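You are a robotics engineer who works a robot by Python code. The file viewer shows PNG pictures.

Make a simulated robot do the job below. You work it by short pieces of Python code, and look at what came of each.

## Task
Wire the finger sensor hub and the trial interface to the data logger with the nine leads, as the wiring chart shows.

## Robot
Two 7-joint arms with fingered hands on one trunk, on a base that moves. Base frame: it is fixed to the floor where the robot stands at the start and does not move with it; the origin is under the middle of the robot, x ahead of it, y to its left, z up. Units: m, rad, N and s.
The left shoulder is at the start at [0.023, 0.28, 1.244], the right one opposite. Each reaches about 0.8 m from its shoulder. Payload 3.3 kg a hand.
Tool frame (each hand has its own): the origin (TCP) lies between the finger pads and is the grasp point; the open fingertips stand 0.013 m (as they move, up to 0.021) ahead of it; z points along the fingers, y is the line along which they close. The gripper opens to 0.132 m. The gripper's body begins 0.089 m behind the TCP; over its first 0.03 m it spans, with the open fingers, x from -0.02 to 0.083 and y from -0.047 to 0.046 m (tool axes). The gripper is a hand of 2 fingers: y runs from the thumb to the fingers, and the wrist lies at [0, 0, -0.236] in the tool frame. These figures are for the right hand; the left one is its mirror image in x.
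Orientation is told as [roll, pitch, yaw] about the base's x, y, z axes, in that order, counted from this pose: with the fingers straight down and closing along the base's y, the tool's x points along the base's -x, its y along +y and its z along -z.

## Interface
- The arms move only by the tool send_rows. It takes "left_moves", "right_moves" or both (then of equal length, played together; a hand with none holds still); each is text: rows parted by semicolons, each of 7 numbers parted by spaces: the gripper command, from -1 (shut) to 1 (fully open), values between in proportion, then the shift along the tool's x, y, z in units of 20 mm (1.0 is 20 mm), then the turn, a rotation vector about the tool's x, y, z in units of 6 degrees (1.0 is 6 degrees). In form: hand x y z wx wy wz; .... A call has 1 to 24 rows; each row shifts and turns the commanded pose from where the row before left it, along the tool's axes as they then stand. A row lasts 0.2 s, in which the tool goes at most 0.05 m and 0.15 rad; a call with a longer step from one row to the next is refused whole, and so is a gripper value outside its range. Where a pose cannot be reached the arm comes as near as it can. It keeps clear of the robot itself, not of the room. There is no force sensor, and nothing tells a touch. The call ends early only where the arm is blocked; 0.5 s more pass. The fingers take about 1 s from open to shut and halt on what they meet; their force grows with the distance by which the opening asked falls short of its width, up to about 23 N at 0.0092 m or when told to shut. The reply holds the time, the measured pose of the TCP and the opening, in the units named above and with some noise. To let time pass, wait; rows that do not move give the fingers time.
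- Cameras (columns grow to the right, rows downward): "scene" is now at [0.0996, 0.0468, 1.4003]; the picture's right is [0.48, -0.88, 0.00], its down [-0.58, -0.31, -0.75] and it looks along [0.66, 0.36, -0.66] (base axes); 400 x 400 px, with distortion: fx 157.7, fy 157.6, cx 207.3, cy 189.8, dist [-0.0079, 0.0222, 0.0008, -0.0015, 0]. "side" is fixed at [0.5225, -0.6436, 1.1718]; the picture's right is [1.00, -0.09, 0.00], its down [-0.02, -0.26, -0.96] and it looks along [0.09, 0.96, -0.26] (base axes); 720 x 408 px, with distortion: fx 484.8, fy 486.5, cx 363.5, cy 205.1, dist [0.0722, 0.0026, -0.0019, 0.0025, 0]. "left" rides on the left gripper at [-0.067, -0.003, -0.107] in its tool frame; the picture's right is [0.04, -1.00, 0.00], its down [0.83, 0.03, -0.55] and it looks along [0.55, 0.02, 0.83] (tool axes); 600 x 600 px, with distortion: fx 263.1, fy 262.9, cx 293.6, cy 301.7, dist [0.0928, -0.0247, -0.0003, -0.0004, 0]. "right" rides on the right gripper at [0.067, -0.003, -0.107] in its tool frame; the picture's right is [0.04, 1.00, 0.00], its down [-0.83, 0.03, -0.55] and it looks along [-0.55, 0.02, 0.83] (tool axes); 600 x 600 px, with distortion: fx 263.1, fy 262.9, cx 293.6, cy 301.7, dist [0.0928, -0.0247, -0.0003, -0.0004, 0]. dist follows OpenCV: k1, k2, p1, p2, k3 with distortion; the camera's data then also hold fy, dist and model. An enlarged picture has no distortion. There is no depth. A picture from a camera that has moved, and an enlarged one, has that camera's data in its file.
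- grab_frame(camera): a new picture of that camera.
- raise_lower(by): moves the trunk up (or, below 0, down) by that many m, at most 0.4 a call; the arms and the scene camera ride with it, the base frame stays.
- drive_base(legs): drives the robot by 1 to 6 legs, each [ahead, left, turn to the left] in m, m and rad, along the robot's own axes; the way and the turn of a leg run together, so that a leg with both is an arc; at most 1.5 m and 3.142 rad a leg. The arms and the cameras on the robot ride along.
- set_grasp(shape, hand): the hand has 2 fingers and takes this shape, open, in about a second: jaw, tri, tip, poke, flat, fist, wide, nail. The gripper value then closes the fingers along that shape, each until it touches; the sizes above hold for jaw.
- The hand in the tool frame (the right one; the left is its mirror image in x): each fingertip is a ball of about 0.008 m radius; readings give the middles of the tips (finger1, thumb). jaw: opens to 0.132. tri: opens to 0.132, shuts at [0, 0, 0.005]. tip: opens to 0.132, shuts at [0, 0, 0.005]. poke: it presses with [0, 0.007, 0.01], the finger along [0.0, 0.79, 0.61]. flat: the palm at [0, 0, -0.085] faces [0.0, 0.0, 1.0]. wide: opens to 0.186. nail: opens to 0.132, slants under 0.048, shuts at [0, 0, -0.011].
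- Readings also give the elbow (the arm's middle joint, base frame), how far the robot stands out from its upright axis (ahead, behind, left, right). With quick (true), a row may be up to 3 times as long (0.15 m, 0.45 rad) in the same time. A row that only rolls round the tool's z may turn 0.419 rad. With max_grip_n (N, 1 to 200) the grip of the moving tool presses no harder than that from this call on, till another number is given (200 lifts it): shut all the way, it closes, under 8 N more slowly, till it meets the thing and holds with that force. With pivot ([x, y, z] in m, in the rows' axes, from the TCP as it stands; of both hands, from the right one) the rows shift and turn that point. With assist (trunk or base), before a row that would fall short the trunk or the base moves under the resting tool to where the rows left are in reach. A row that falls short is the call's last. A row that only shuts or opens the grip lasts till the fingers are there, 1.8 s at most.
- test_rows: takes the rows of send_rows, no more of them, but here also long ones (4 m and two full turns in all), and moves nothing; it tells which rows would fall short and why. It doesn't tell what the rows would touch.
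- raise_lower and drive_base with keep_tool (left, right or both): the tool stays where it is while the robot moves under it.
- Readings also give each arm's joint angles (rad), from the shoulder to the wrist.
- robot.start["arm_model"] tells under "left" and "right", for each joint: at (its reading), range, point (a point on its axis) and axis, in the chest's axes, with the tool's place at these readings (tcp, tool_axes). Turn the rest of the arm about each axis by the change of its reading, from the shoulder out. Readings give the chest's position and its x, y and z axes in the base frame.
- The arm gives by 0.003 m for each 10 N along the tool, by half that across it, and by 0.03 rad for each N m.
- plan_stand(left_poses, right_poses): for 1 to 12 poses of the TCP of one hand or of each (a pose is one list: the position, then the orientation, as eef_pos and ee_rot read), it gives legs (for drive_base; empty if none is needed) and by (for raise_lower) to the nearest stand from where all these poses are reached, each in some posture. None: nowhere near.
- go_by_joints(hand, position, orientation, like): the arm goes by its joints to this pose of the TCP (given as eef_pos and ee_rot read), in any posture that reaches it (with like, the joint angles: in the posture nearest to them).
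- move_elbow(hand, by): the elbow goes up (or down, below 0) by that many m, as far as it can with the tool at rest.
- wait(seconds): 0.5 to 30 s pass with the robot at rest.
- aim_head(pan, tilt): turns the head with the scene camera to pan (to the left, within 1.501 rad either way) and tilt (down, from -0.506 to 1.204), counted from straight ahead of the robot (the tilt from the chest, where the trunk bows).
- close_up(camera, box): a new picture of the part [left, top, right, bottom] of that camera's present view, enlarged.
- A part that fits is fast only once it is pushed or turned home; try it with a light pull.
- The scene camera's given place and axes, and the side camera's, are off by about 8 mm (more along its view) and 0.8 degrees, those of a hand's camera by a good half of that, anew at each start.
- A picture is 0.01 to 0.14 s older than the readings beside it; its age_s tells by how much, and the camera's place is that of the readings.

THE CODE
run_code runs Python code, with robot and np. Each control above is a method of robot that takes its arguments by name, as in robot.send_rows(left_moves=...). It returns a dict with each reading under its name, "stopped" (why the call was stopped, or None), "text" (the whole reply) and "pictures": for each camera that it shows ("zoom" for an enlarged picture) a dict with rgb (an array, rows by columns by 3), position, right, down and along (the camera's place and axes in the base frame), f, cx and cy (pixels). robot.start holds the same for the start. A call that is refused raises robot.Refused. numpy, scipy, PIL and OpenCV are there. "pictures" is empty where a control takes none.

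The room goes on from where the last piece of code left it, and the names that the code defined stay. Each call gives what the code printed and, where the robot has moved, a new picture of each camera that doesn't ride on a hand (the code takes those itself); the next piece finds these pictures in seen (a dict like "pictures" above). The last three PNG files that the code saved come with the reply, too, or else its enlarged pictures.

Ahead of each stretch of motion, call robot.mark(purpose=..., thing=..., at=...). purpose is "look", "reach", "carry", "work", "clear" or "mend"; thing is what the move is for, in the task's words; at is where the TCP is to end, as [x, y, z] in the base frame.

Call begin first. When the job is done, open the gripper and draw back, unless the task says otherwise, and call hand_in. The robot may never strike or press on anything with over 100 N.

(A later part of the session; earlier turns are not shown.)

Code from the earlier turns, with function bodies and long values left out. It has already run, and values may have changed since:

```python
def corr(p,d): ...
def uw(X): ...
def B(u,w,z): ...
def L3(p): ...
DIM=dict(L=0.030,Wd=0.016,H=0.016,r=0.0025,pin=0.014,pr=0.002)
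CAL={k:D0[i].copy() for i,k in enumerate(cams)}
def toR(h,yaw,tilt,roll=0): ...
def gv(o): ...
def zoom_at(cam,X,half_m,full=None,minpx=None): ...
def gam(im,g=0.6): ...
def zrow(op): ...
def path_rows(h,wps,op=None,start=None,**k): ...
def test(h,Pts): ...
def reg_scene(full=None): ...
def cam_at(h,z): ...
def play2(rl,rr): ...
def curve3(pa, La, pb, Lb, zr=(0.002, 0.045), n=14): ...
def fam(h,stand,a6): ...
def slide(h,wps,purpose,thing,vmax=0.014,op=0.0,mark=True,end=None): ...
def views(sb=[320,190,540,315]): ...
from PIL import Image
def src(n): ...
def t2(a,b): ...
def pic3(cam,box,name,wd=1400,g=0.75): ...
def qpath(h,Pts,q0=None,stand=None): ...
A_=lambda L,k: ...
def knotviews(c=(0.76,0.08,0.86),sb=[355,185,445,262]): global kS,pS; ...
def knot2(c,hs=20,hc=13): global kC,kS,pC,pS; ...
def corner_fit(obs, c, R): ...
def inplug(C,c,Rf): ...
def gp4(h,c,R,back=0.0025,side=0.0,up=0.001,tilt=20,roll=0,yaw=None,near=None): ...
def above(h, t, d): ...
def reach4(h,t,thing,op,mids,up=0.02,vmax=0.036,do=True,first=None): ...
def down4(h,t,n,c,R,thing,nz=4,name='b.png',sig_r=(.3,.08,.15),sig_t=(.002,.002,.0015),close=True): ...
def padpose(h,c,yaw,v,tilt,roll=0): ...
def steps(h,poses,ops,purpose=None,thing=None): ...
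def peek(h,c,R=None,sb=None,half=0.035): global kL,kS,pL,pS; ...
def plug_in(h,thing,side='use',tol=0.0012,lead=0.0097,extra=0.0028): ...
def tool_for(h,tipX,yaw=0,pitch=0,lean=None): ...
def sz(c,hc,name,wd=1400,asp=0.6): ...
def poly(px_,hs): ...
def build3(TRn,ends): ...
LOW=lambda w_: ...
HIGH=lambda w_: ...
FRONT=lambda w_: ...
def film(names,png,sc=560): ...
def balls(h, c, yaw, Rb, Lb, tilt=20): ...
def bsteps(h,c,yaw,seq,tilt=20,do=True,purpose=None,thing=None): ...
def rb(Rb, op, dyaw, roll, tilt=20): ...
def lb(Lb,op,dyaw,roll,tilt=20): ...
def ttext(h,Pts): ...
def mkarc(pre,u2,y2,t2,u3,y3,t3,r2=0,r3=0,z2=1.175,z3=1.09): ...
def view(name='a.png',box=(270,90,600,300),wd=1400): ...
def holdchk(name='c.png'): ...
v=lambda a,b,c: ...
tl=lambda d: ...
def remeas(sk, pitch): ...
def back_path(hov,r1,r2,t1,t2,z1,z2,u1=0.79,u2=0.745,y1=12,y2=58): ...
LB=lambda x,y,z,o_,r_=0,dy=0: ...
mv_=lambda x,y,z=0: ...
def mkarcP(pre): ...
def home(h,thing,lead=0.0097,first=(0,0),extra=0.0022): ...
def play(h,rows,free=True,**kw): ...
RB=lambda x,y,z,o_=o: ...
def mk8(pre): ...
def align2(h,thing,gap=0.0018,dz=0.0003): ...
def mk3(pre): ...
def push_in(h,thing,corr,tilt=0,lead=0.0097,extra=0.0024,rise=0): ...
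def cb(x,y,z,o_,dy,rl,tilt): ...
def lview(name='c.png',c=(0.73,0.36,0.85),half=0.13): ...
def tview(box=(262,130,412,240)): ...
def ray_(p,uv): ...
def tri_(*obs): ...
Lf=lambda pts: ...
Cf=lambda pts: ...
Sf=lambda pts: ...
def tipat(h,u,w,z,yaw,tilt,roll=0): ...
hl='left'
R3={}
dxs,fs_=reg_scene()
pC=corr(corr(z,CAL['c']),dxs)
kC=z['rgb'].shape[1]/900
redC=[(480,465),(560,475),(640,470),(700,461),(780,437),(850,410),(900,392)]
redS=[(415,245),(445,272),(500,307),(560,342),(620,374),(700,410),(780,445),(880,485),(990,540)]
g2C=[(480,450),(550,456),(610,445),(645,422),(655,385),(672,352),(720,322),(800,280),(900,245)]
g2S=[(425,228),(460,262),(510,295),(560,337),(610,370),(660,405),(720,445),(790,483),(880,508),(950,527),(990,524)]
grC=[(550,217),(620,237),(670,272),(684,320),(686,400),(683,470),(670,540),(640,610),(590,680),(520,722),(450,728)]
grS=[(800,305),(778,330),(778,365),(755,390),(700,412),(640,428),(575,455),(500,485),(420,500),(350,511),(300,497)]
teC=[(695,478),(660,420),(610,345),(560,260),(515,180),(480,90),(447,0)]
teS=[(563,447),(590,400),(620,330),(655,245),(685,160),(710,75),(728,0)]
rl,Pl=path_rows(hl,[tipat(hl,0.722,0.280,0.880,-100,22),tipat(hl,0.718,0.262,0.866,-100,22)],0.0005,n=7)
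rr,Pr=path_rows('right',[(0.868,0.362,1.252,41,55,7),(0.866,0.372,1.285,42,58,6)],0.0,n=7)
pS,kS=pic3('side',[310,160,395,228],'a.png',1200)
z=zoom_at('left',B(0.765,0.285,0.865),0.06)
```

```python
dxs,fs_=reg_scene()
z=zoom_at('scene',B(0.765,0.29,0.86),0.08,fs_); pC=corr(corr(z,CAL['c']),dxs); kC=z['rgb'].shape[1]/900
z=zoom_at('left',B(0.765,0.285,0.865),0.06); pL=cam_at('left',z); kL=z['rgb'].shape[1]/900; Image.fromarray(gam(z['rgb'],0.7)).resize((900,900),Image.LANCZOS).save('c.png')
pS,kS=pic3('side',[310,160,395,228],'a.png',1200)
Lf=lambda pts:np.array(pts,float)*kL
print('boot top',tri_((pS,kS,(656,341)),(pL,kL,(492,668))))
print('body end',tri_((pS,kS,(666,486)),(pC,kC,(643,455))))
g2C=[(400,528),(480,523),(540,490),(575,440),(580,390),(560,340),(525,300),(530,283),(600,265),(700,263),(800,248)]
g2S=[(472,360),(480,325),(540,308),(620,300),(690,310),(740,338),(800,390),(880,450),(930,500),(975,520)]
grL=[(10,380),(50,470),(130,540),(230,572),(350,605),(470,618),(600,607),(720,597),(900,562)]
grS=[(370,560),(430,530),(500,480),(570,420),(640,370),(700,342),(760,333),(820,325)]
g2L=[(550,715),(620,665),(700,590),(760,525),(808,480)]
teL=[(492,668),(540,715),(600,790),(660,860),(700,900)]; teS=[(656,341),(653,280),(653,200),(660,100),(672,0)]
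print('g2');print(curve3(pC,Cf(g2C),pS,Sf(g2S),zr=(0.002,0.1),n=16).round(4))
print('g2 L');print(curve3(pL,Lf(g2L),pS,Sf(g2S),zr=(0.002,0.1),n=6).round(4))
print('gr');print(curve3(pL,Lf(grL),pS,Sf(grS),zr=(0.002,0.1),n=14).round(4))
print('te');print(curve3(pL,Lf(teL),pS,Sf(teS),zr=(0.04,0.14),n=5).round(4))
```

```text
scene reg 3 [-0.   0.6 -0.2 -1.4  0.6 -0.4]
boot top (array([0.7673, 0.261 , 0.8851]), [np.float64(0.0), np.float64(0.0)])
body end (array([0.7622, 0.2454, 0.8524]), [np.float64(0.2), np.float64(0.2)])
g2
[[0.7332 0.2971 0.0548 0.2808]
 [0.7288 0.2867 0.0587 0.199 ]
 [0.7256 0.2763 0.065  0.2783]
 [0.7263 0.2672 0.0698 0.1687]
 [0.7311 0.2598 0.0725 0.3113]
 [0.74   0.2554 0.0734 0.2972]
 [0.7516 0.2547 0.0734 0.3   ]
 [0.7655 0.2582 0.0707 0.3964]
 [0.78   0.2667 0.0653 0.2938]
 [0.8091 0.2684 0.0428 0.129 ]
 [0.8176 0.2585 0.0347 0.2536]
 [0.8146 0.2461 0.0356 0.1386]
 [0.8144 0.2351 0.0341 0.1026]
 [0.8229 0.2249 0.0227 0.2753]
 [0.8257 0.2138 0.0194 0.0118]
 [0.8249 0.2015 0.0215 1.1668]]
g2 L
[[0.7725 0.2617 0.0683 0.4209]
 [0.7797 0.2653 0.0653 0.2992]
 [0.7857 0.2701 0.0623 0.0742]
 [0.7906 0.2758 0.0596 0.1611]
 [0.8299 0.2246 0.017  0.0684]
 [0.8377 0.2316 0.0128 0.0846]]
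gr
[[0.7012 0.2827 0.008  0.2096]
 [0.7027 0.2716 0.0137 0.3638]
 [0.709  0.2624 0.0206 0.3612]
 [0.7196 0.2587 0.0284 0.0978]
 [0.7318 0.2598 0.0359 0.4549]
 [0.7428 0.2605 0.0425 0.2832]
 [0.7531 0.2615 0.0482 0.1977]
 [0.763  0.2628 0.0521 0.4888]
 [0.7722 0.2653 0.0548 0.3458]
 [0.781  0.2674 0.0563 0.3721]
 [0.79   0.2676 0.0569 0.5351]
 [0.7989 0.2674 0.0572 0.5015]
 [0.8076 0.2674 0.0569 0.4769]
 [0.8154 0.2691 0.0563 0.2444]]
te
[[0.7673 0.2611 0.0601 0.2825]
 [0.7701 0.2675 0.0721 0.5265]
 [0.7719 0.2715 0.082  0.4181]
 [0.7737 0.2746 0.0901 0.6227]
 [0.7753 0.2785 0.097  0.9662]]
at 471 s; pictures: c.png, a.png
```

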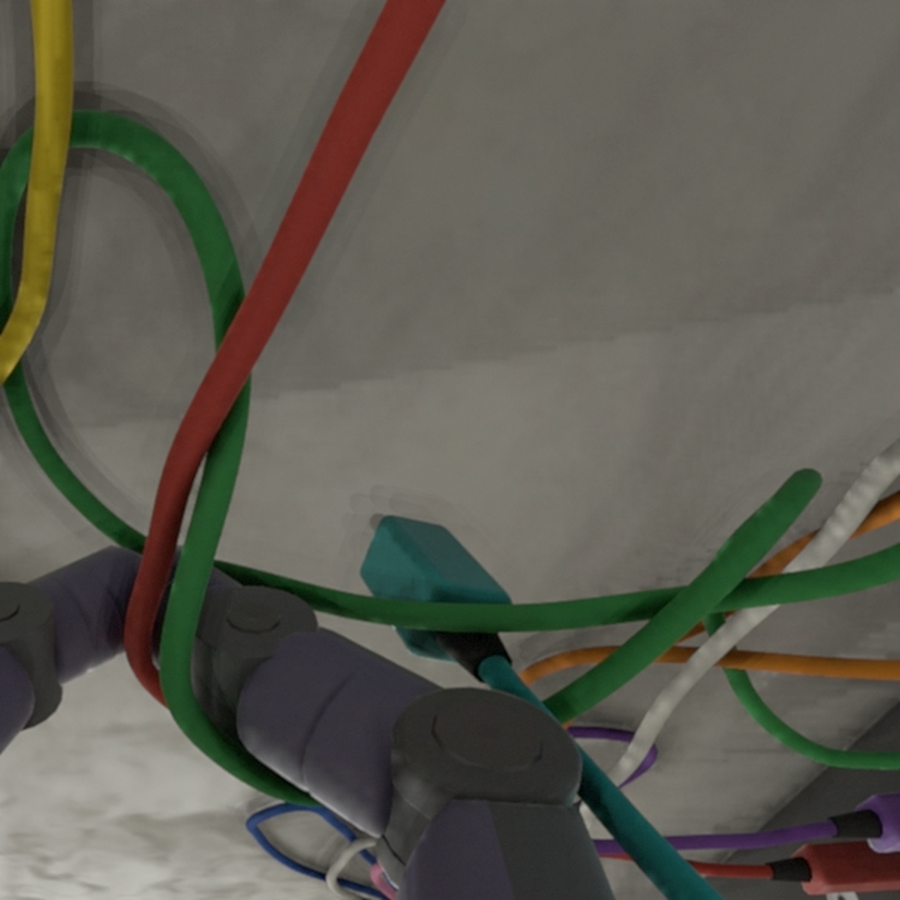

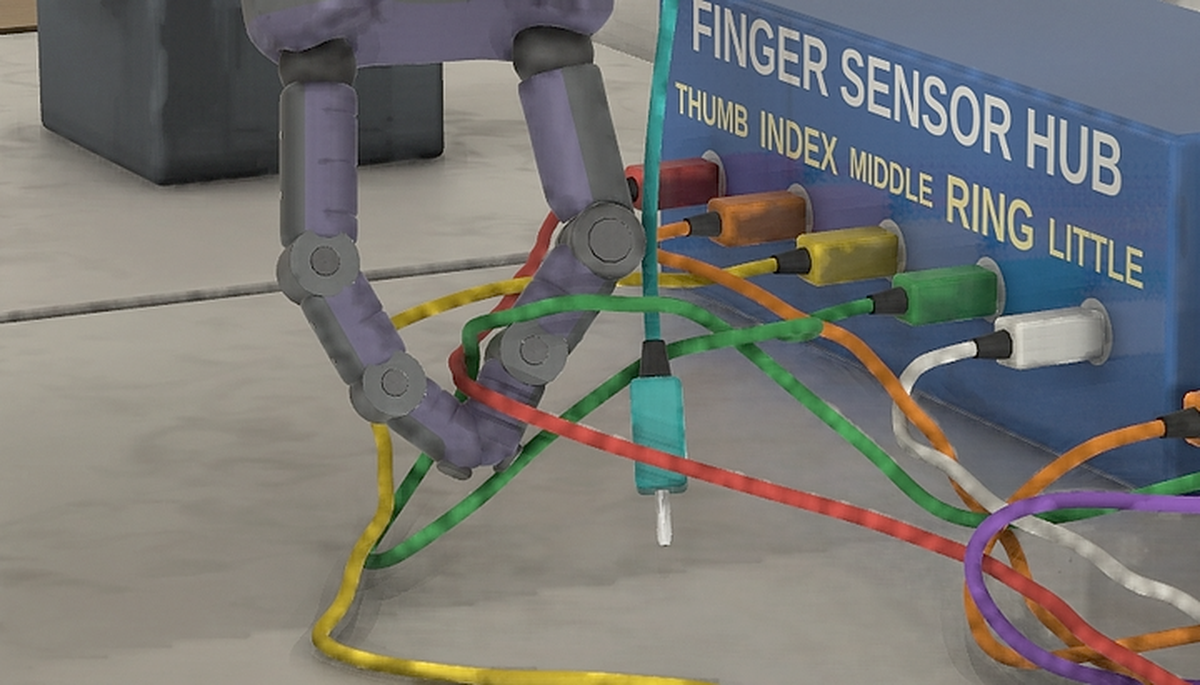

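```python
rl,Pl=path_rows(hl,[tipat(hl,0.720,0.305,0.872,-100,22),tipat(hl,0.745,0.362,0.866,-100,22),tipat(hl,0.780,0.382,0.852,-100,22),tipat(hl,0.795,0.385,0.838,-100,22)],0.0005,n=12)
rr,Pr=path_rows('right',[(0.868,0.362,1.272,41,56,6),(0.868,0.35,1.228,40,52,7)],0.0,n=10)
if test(hl,Pl) and test('right',Pr):
    robot.mark(purpose='mend',thing='red and green leads lying over the teal lead',at=L3(B(*Pl[-1][:3])))
    play2(rl,rr)
    pS,kS=pic3('side',[310,160,395,228],'a.png',1200)
    z=zoom_at('scene',B(0.765,0.33,0.845),0.10); Image.fromarray(gam(z['rgb'],0.7)).resize((900,900),Image.LANCZOS).save('b.png')
    z=zoom_at('left',B(0.765,0.35,0.84),0.08); Image.fromarray(gam(z['rgb'],0.7)).resize((900,900),Image.LANCZOS).save('c.png')
```

```text
left t 476.8 cmd [   0.7964    0.3859    0.8394 -100.0229   21.9865   -0.0234] seen-cmd [-0.5 -0.7  1.1] q [1.843, 0.061, -2.264, 1.082, -0.709, 0.778, -0.67]
right t 476.8 cmd [ 0.8682  0.35    1.2278 40.0119 51.9495  6.9167] seen-cmd [ 0.6  0.1 -0.6] q [2.356, 0.117, -1.592, 1.25, -1.079, 0.155, 0.82]
at 479 s; pictures: scene, side, a.png, b.png, c.png
```

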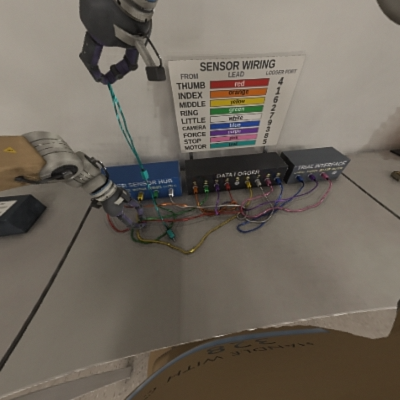

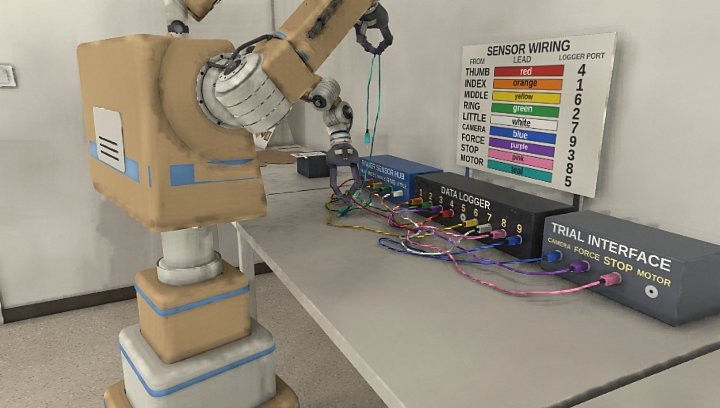

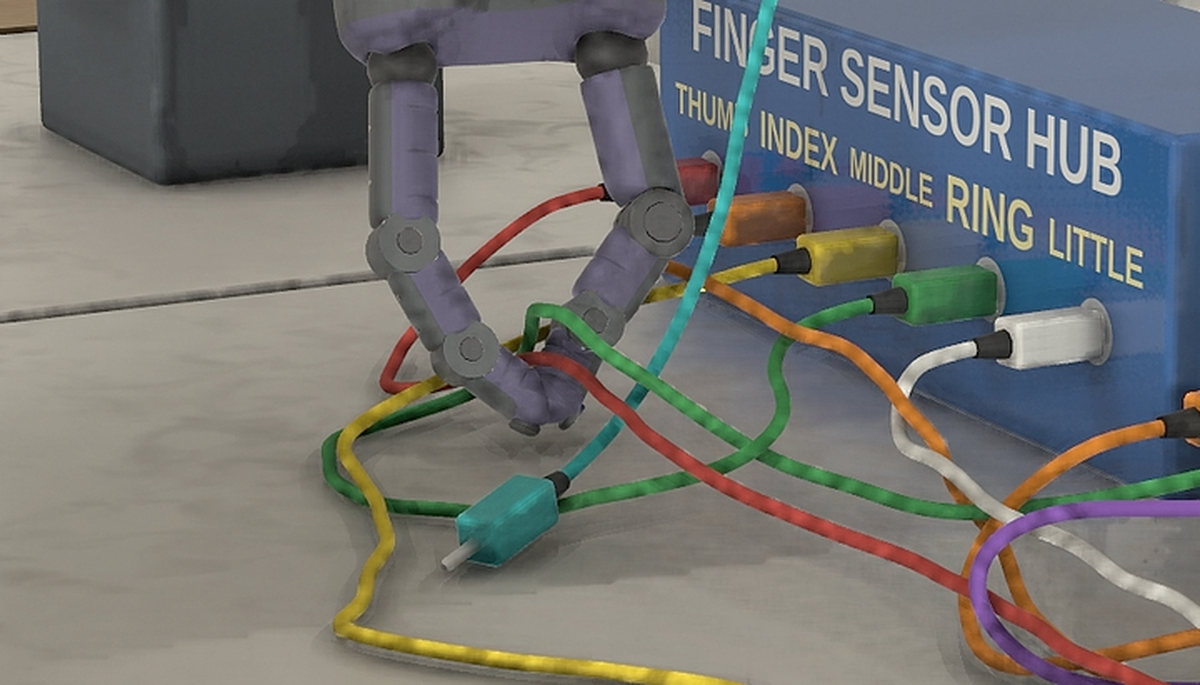

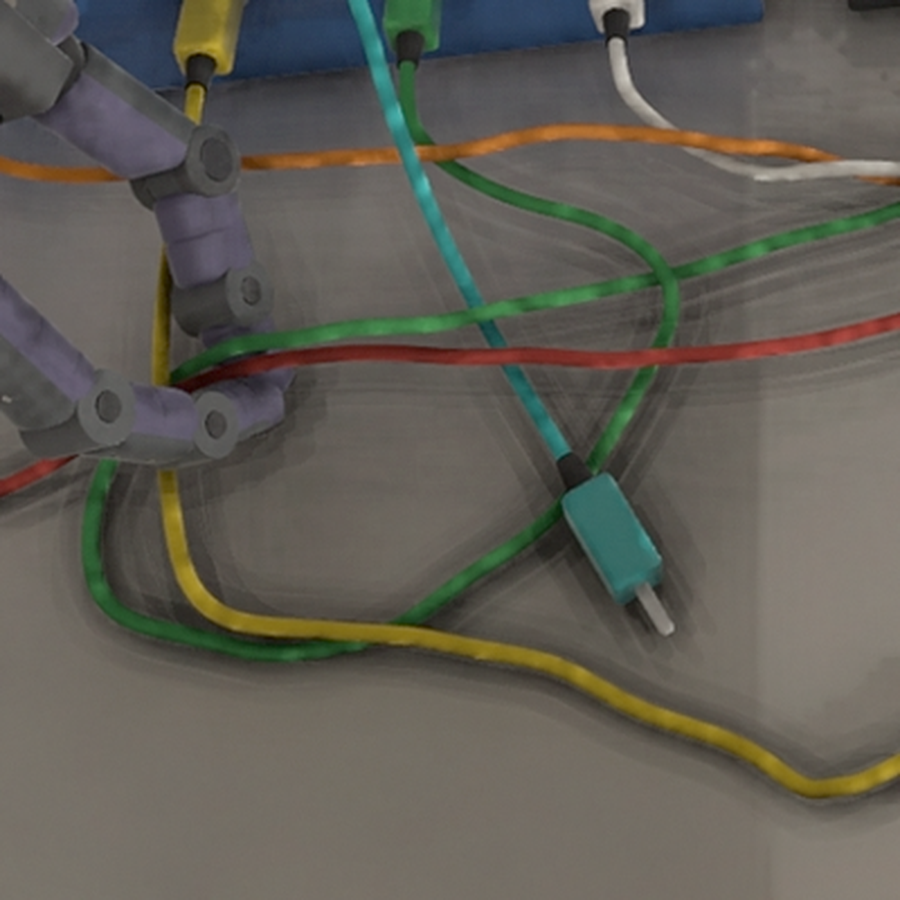

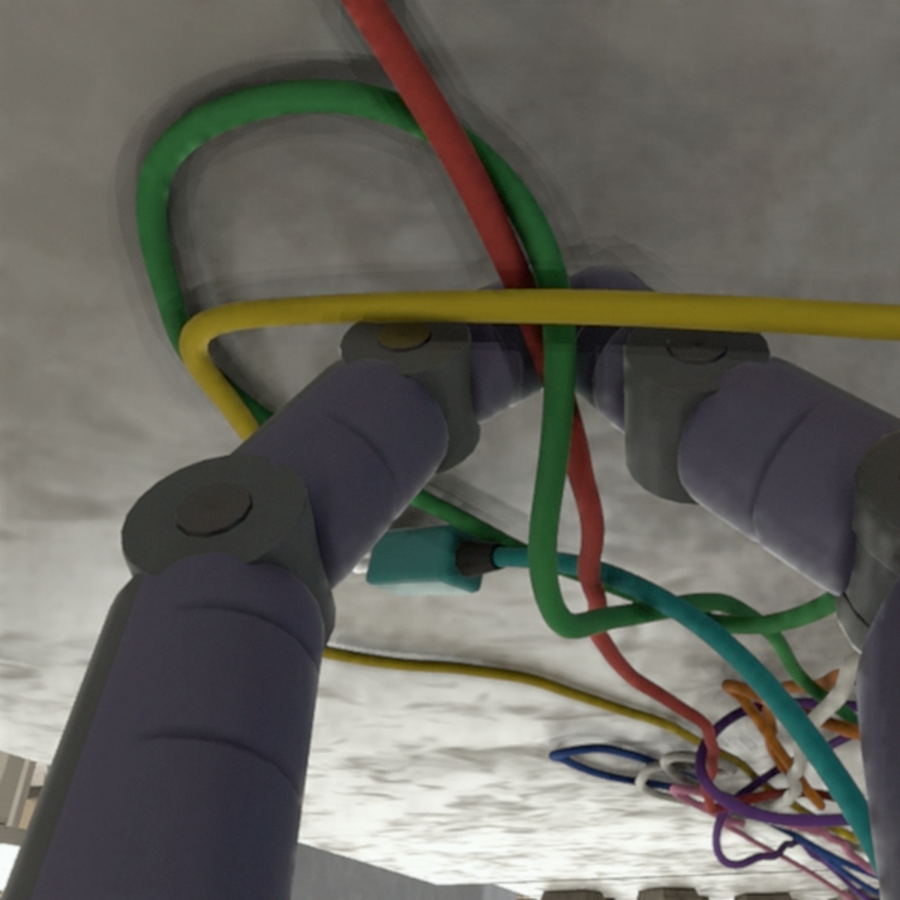

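```python
dxs,fs_=reg_scene()
z=zoom_at('scene',B(0.765,0.33,0.845),0.10,fs_); pC=corr(corr(z,CAL['c']),dxs); kC=z['rgb'].shape[1]/900
tp=tri_((pS,kS,(444,567)),(pC,kC,(670,633)))[0]; bt=tri_((pS,kS,(565,478)),(pC,kC,(568,457)))[0]; print(tp,bt,np.degrees(np.arctan2(*(tp-bt)[1::-1])),np.linalg.norm(tp-bt))
g2C=[(200,362),(280,338),(380,327),(480,314),(580,292),(665,275),(760,248),(900,208)]
g2S=[(540,310),(580,330),(630,368),(690,410),(750,450),(820,480),(900,505),(975,512)]
grC=[(440,165),(520,203),(610,227),(660,265),(668,330),(640,390),(595,460),(545,520),(480,567),(405,620),(330,648),(250,654)]
grS=[(790,340),(778,380),(778,425),(755,450),(690,478),(620,492),(560,503),(450,510),(380,503),(335,480)]
print(curve3(pC,Cf(g2C),pS,Sf(g2S),zr=(0.002,0.06),n=10).round(4)); print(curve3(pC,Cf(grC),pS,Sf(grS),zr=(0.002,0.05),n=12).round(4))
cB=(tp*0.44+bt*0.56); print('body centre',cB)
wp=[tipat(hl,0.788,0.385,0.872,-102,20),tipat(hl,0.752,0.345,0.885,-125,14),tipat(hl,cB[0],cB[1],0.865,-150,8),tipat(hl,cB[0],cB[1],0.836,-150,8),tipat(hl,cB[0],cB[1]+0.005,0.858,-155,8),tipat(hl,0.768,0.348,0.836,-175,5)]
rows,Pts=path_rows(hl,wp,0.026,vmax=0.03); print(test(hl,Pts)); qpath(hl,Pts[::2]);
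```

```text
scene reg 3 [-0.1  0.6 -0.3 -1.4  0.6 -0.5]
[0.7178 0.2812 0.8283] [0.7622 0.3041 0.8399] -152.71686564095697 0.051286742926413234
[[ 0.7893  0.3897  0.0344 15.9033]
 [ 0.7871  0.369   0.0428  0.1709]
 [ 0.7871  0.3503  0.0428  0.105 ]
 [ 0.7895  0.3326  0.0389  0.0307]
 [ 0.7967  0.3157  0.0311  0.2305]
 [ 0.8055  0.2982  0.0227  0.321 ]
 [ 0.8105  0.279   0.0188  0.2855]
 [ 0.8154  0.2591  0.0176  0.0583]
 [ 0.8208  0.2389  0.017   0.1112]
 [ 0.8223  0.2181  0.0197  0.0517]]
[[0.844  0.3368 0.0335 0.3124]
 [0.8323 0.3186 0.0296 0.365 ]
 [0.8222 0.2983 0.0308 0.3038]
 [0.8107 0.2815 0.0254 0.4389]
 [0.7913 0.2798 0.0185 0.2982]
 [0.775  0.2896 0.0137 0.1937]
 [0.7603 0.3007 0.0095 0.1187]
 [0.7483 0.3137 0.0062 0.3083]
 [0.7402 0.3293 0.0029 0.3082]
 [0.7311 0.344  0.002  0.756 ]
 [0.7267 0.3606 0.002  0.3112]
 [0.728  0.3788 0.002  4.4255]]
body centre [0.7427 0.294  0.8348]
left hand would fall short: row 8, 9 (row 8: the arm would meet the robot's body; short by 0.011 m and 0.087 rad; the last pose is in reach with the trunk moved by -0.25 m; with assist the robot looks for a place from which the rows are in reach)
left fingertips at the last pose, as now bent (base frame): [[0.579, 0.615, 0.831], [0.582, 0.609, 0.833]]
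False
[   0.796    0.386    0.839 -100.023   21.986   -0.023] e 0.0 q [ 1.75  0.06 -2.06  0.95 -0.99  0.71 -0.9 ] m 0.46 elbow [0.61 0.55 1.17]
[   0.785    0.384    0.877 -104.064   19.083    0.   ] e 0.0 q [ 1.85  0.06 -2.02  1.03 -1.09  0.7  -0.93] m 0.37 elbow [0.6  0.55 1.2 ]
[   0.761    0.359    0.885 -118.086   15.61     0.   ] e 0.0 q [ 1.91 -0.03 -2.05  1.1  -1.11  0.73 -1.05] m 0.36 elbow [0.6  0.52 1.22]
[   0.75     0.331    0.885 -132.14    12.251    0.   ] e 0.0 q [ 1.95 -0.16 -2.1   1.07 -1.1   0.76 -1.2 ] m 0.24 elbow [0.6  0.48 1.22]
[   0.745    0.302    0.876 -146.196    8.897    0.   ] e 0.0 q [ 1.95 -0.31 -2.16  1.01 -1.09  0.78 -1.37] m 0.09 elbow [0.6  0.44 1.22]
[   0.744    0.295    0.848 -151.611    8.       0.   ] e 0.0 q [ 1.88 -0.35 -2.17  0.96 -1.09  0.73 -1.47] m 0.05 elbow [0.6  0.43 1.2 ]
[   0.754    0.32     0.855 -165.552    6.838    0.   ] e 0.0 q [ 1.91 -0.34 -2.23  0.96 -1.09  0.77 -1.74] m 0.06 elbow [0.6  0.44 1.2 ]
[   0.769    0.347    0.837 -175.       5.       0.   ] e 0.0 q [ 1.86 -0.31 -2.26  0.92 -1.1   0.72 -1.97] m 0.09 elbow [0.6  0.44 1.19]
at 479 s; pictures: scene, side, 2877_zoom.png, 2878_zoom.png, 2879_zoom.png
```

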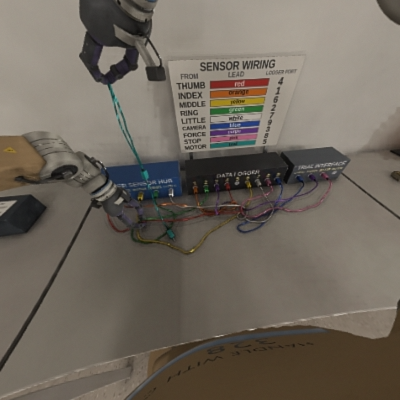

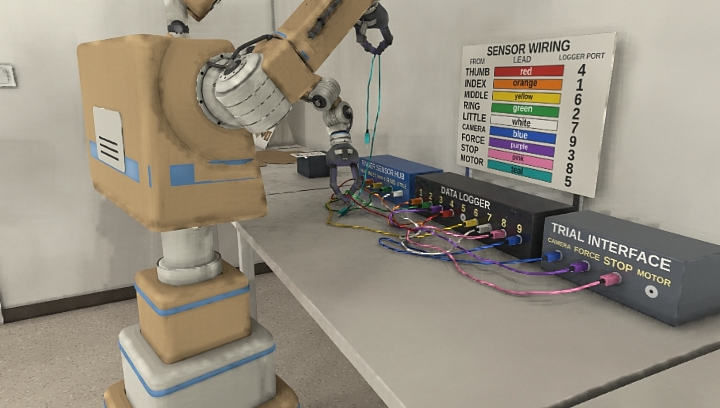

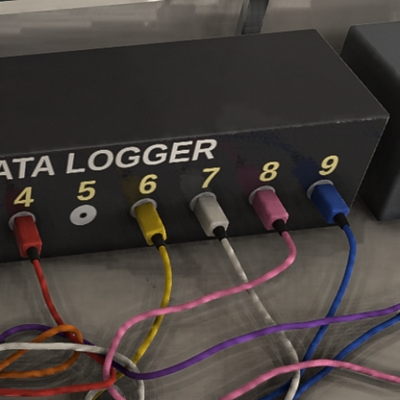

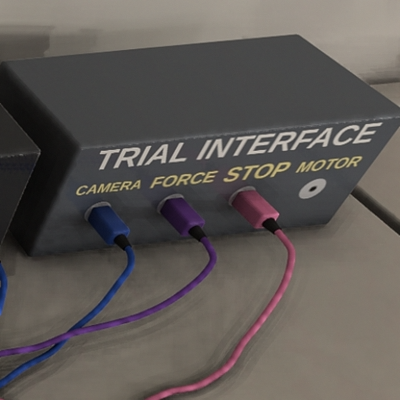

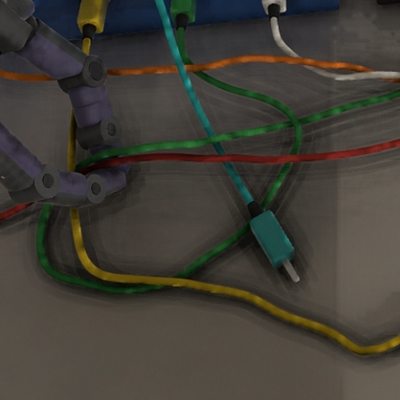

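```python
for yw,tl_,ro in [(-135,12,0),(-140,12,8),(-140,12,-8),(-145,14,-12),(-145,14,12),(-150,16,-12),(-150,16,12)]:
    wp=[tipat(hl,0.788,0.385,0.872,-102,20),tipat(hl,0.752,0.345,0.885,(yw-100)/2,16,ro/2),tipat(hl,cB[0],cB[1],0.865,yw,tl_,ro),tipat(hl,cB[0],cB[1],0.837,yw,tl_,ro),tipat(hl,cB[0],cB[1]+0.005,0.858,yw-3,tl_,ro),tipat(hl,0.764,0.348,0.837,yw-15,8,ro)]
    rows,Pts=path_rows(hl,wp,0.026,vmax=0.03); t_=ttext(hl,Pts)
    print(yw,tl_,ro,'wrist off',uw(-0.236*toR(hl,yw,tl_,ro)[:,2]).round(3),'OK' if 'every row is in reach' in t_ else t_[:140])
z=zoom_at('left',B(*cB),0.035); p=cam_at('left',z); Image.fromarray(gam(z['rgb'],0.7)).resize((800,800),Image.LANCZOS).save('c.png')
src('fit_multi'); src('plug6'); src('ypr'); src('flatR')
```

```text
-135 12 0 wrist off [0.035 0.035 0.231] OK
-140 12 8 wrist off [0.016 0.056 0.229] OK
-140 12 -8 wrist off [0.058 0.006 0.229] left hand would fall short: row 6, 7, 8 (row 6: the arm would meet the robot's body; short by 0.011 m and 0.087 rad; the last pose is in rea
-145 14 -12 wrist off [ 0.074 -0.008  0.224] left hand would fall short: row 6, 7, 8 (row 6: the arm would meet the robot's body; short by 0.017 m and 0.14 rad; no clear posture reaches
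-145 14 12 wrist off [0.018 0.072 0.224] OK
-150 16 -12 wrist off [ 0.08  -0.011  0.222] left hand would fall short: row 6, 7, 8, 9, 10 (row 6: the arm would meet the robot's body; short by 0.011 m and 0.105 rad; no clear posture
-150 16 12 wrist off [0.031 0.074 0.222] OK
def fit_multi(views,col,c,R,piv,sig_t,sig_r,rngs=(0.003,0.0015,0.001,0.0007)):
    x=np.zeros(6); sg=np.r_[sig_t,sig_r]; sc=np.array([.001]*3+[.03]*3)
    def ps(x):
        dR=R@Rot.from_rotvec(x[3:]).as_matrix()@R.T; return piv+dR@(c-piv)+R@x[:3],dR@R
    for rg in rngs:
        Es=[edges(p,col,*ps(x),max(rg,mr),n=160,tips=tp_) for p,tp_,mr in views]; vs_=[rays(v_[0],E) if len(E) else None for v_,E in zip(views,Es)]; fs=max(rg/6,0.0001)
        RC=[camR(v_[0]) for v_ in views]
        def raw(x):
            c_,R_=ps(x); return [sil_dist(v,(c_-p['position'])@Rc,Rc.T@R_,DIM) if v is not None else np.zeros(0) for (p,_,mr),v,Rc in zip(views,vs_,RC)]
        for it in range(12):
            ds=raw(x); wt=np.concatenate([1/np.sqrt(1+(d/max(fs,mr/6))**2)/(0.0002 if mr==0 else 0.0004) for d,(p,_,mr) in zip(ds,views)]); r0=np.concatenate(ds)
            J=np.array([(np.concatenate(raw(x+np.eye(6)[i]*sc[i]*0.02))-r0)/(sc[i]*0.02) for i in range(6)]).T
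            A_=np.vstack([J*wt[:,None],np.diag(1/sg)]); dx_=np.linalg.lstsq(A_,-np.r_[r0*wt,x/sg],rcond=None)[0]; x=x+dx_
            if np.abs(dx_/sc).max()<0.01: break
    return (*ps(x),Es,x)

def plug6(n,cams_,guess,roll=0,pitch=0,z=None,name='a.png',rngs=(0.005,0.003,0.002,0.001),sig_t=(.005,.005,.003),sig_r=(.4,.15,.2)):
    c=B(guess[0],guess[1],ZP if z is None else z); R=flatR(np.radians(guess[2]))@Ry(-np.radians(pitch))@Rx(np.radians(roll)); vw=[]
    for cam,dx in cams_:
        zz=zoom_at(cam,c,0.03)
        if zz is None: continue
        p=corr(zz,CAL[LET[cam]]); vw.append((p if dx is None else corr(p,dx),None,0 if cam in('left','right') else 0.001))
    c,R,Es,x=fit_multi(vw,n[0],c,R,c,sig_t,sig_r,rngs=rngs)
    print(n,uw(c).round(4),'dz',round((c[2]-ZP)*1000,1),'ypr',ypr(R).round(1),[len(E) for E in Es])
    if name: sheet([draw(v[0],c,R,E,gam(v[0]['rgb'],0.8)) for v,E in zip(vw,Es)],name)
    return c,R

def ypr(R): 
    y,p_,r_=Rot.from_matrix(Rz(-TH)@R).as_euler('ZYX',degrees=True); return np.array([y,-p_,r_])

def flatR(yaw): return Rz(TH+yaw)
at 479 s; pictures: scene, side, c.png
```

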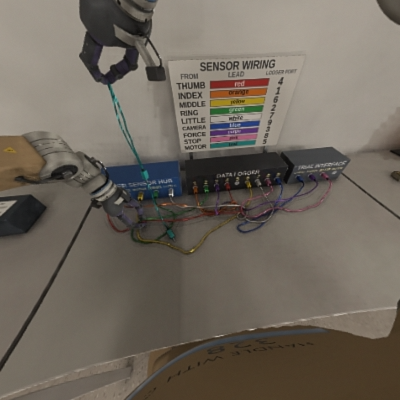

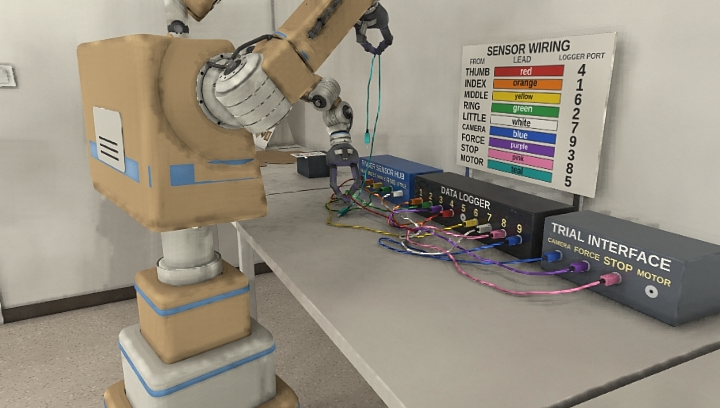

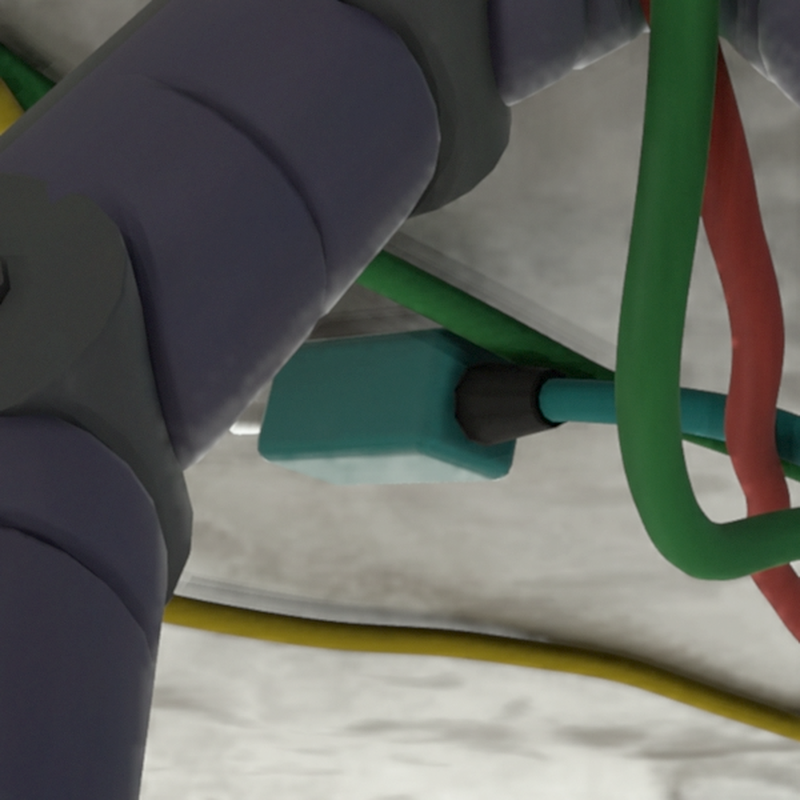

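```python
print(DIM)
YW,TL_,RO=-143,10,8
r1,P1=path_rows(hl,[tipat(hl,0.803,0.383,0.837,-100,22)],0.0005,n=1)
wp=[tipat(hl,0.797,0.383,0.872,-101,20),tipat(hl,0.757,0.35,0.892,-120,15,4),tipat(hl,cB[0]+0.001,cB[1]+0.002,0.862,YW,TL_,RO)]
r2,P2=path_rows(hl,wp,0.028,vmax=0.03,start=P1[-1]); r2=[('%.4f '%gv(0.024 if i<3 else 0.028))+' '.join(x.split()[1:]) for i,x in enumerate(r2)]
if test(hl,np.vstack([P1,P2[1:]])):
    robot.mark(purpose='mend',thing='teal plug',at=L3(B(cB[0],cB[1],0.836)))
    play(hl,r1+[zrow(0.024)]+r2)
    pS,kS=pic3('side',[310,160,395,228],'a.png',1200)
    z=zoom_at('scene',B(0.765,0.33,0.845),0.10); Image.fromarray(gam(z['rgb'],0.7)).resize((900,900),Image.LANCZOS).save('b.png')
    z=zoom_at('left',B(0.755,0.31,0.84),0.07); Image.fromarray(gam(z['rgb'],0.7)).resize((900,900),Image.LANCZOS).save('c.png')
```

```text
{'L': 0.028, 'Wd': 0.013, 'H': 0.013, 'r': 0.0024, 'pin': 0.0135, 'pr': 0.00165}
left 11 rows t 483.4 cmd [   0.7455    0.296     0.8635 -142.9869    9.961     7.9645] seen-cmd [ 0.7  0.4 -0. ] grip 0.0278 q [2.019, -0.148, -2.224, 1.346, -0.703, 0.63, -1.025]
at 484 s; pictures: scene, side, a.png, b.png, c.png
```

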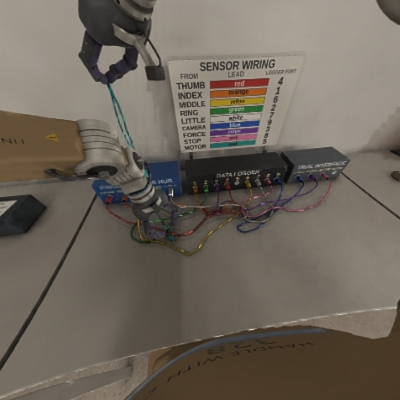

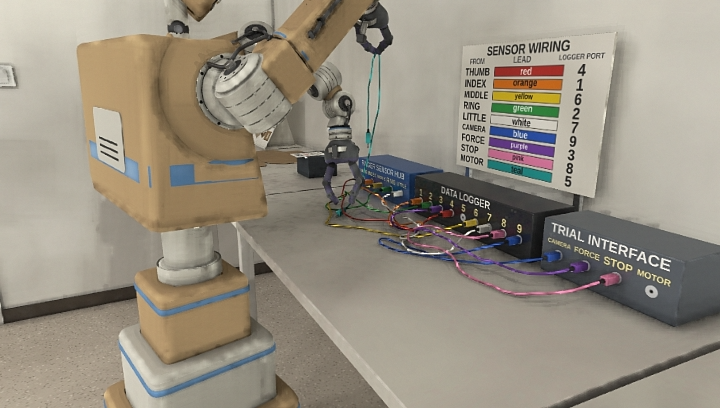

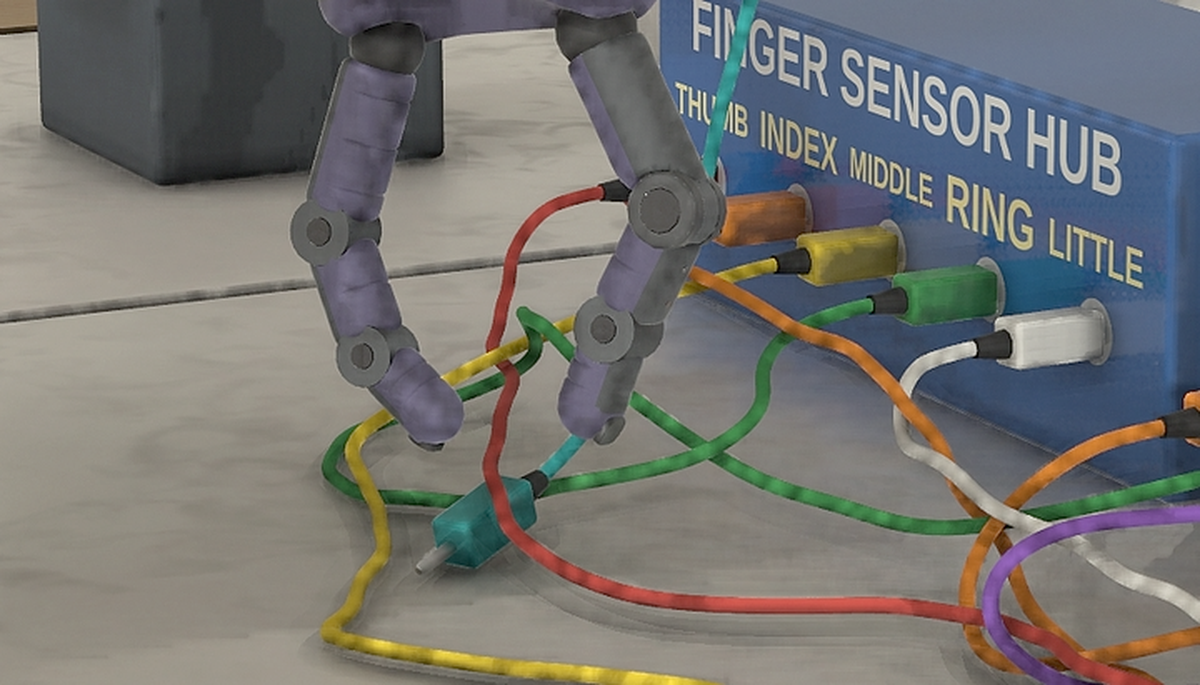

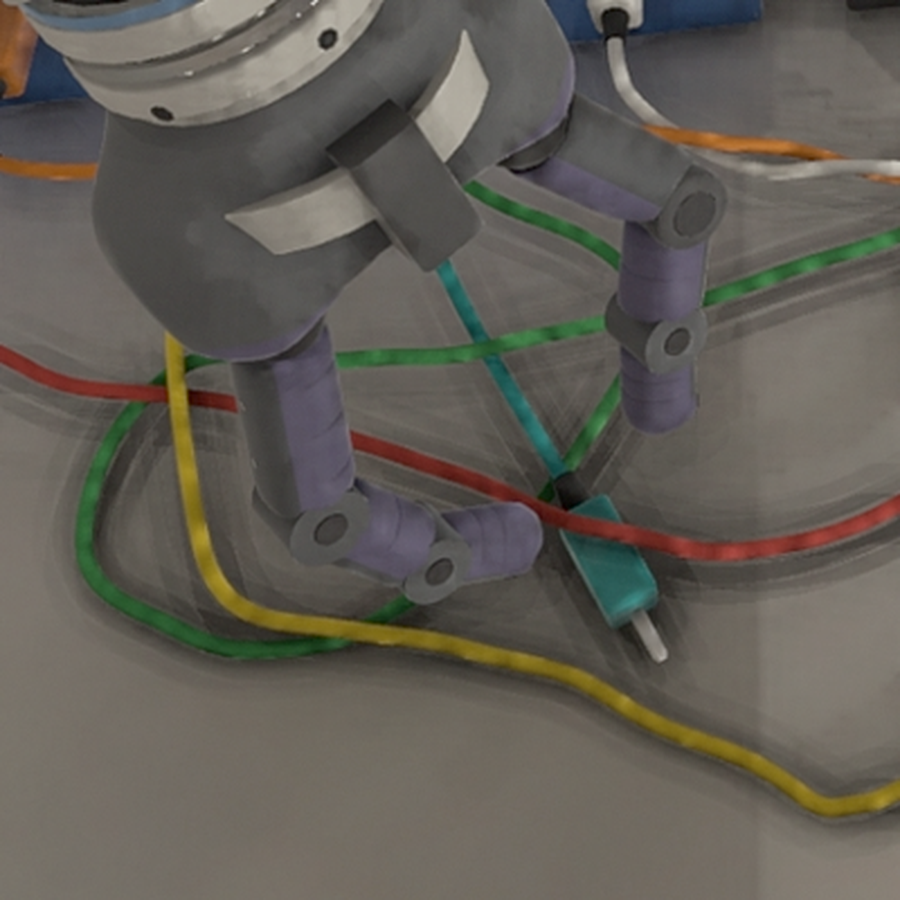

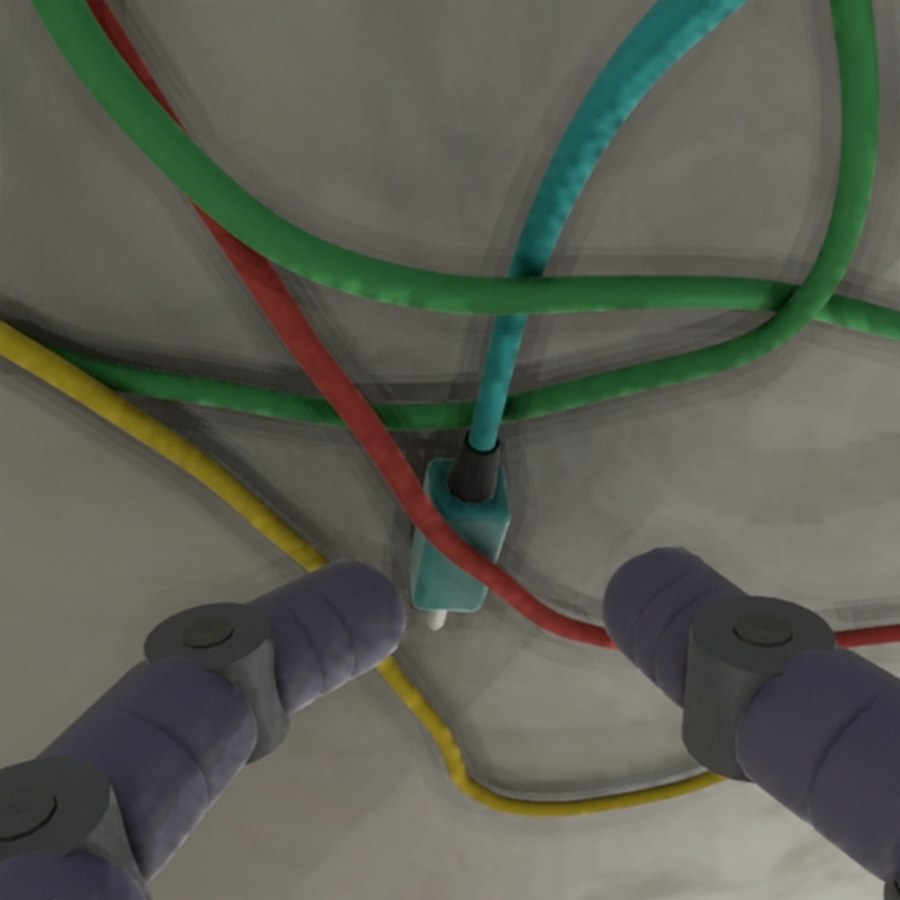

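```python
z=zoom_at('left',B(0.755,0.31,0.84),0.07); pL=cam_at('left',z); kL=z['rgb'].shape[1]/900
dxs,fs_=reg_scene()
z=zoom_at('scene',B(0.765,0.33,0.845),0.10,fs_); pC=corr(corr(z,CAL['c']),dxs); kC=z['rgb'].shape[1]/900
print('tip',tri_((pS,kS,(418,572)),(pL,kL,(434,628))),tri_((pS,kS,(418,572)),(pC,kC,(664,659))))
print('boot',tri_((pS,kS,(543,477)),(pL,kL,(484,445))),tri_((pS,kS,(543,477)),(pC,kC,(564,478))))
teL=[(484,445),(495,380),(510,320),(530,255),(560,175),(610,90),(690,10)]
teC=[(564,478),(535,430),(505,380),(480,335),(445,268)]
g2L=[(60,0),(110,100),(190,185),(290,255),(400,287),(520,295),(650,293),(790,298),(900,325)]
g2C=[(190,362),(260,358),(340,359),(430,355),(520,342),(605,325),(710,296),(800,268),(900,238)]
grL=[(100,375),(200,393),(330,412),(440,415),(560,398),(680,368),(770,335),(820,290),(855,200),(858,80)]
grS=[(380,495),(460,497),(545,488),(620,476),(690,457),(740,430),(762,390),(770,350)]
redL=[(100,10),(190,200),(270,290),(340,395),(420,510),(490,575),(545,618),(605,637)]
redS=[(512,260),(500,330),(505,390),(494,450),(495,490),(520,540),(580,578),(660,600),(800,605)]
print('te');print(curve3(pC,Cf(teC),pL,Lf(teL),zr=(0.002,0.07),n=9).round(4))
print('g2');print(curve3(pL,Lf(g2L),pC,Cf(g2C),zr=(0.002,0.06),n=10).round(4))
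print('gr');print(curve3(pL,Lf(grL),pS,Sf(grS),zr=(0.002,0.05),n=10).round(4))
print('red');print(curve3(pL,Lf(redL),pS,Sf(redS),zr=(0.002,0.05),n=9).round(4))
```

```text
scene reg 4 [ 0.   0.6 -0.6 -1.4  0.2 -0.4]
tip (array([0.7112, 0.2823, 0.8275]), [np.float64(0.2), np.float64(0.2)]) (array([0.7114, 0.2826, 0.8276]), [np.float64(0.3), np.float64(0.3)])
boot (array([0.7564, 0.3045, 0.8409]), [np.float64(0.1), np.float64(0.1)]) (array([0.7559, 0.3045, 0.8408]), [np.float64(0.5), np.float64(0.5)])
te
[[0.7558 0.3047 0.0149 3.6726]
 [0.7591 0.3072 0.0218 0.1591]
 [0.767  0.3113 0.0218 0.2692]
 [0.7731 0.3149 0.0245 0.3445]
 [0.779  0.3182 0.0278 0.2033]
 [0.7848 0.3213 0.0314 0.2858]
 [0.7906 0.3243 0.035  0.2497]
 [0.7961 0.3272 0.0392 0.0552]
 [0.8007 0.3296 0.0446 0.6534]]
g2
[[0.7837 0.3716 0.0401 0.1943]
 [0.7801 0.3657 0.044  0.2371]
 [0.7779 0.3583 0.0452 0.3109]
 [0.7766 0.3493 0.0449 0.3413]
 [0.7775 0.3388 0.0419 0.3061]
 [0.7808 0.3268 0.0368 0.2217]
 [0.786  0.3135 0.0305 0.2281]
 [0.7924 0.2985 0.0239 0.2139]
 [0.7994 0.2815 0.0182 0.1355]
 [0.8052 0.2628 0.0158 0.2882]]
gr
[[0.7309 0.355  0.0026 3.4046]
 [0.7368 0.3409 0.0041 0.3661]
 [0.744  0.3267 0.0068 0.2168]
 [0.7532 0.3133 0.0101 0.421 ]
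 [0.7647 0.3019 0.0137 0.234 ]
 [0.7772 0.2927 0.0173 0.1368]
 [0.7897 0.2856 0.0218 0.3279]
 [0.8028 0.2853 0.0266 0.2197]
 [0.8134 0.2944 0.0311 0.3466]
 [0.8204 0.3042 0.0329 0.312 ]]
red
[[0.7753 0.3714 0.002  4.7224]
 [0.7736 0.3642 0.0245 0.113 ]
 [0.7696 0.3559 0.0257 0.0819]
 [0.7606 0.3439 0.0119 0.2543]
 [0.7548 0.3319 0.0131 0.1091]
 [0.7499 0.3205 0.02   0.0298]
 [0.742  0.3041 0.0191 0.0598]
 [0.7343 0.2822 0.0155 0.411 ]
 [0.7315 0.2565 0.011  0.1092]]
at 484 s; pictures: 2906_zoom.png, 2907_zoom.png, 2908_zoom.png
```

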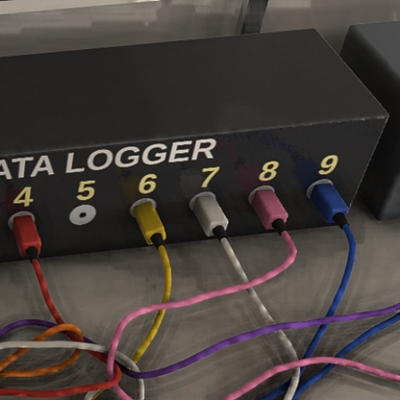

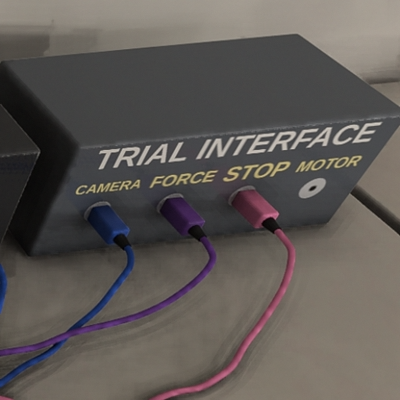

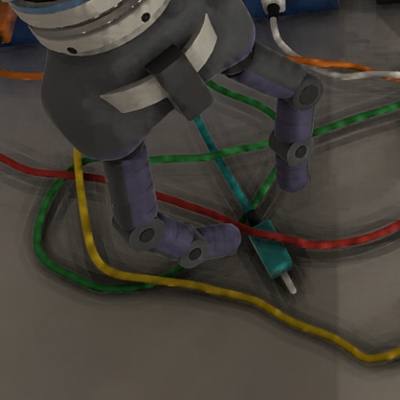

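```python
rows,Pts=path_rows(hl,[tipat(hl,0.7395,0.296,0.848,YW,TL_,RO),tipat(hl,0.739,0.296,0.8372,YW,TL_,RO)],0.019,vmax=0.016)
if test(hl,Pts):
    robot.mark(purpose='mend',thing='teal plug',at=L3(B(*Pts[-1][:3])))
    play(hl,rows+[zrow(0.0)]*3)
    pS,kS=pic3('side',[315,175,385,228],'a.png',1100)
    z=zoom_at('left',B(0.745,0.30,0.84),0.05); Image.fromarray(gam(z['rgb'],0.7)).resize((900,900),Image.LANCZOS).save('c.png')
```

```text
left 6 rows t 485.9 cmd [   0.7402    0.2957    0.8384 -142.9847    9.969     7.9565] seen-cmd [-1.4 -0.5 -0.9] grip 0.008 q [1.965, -0.152, -2.236, 1.36, -0.689, 0.567, -1.021]
at 487 s; pictures: scene, side, a.png, c.png
```

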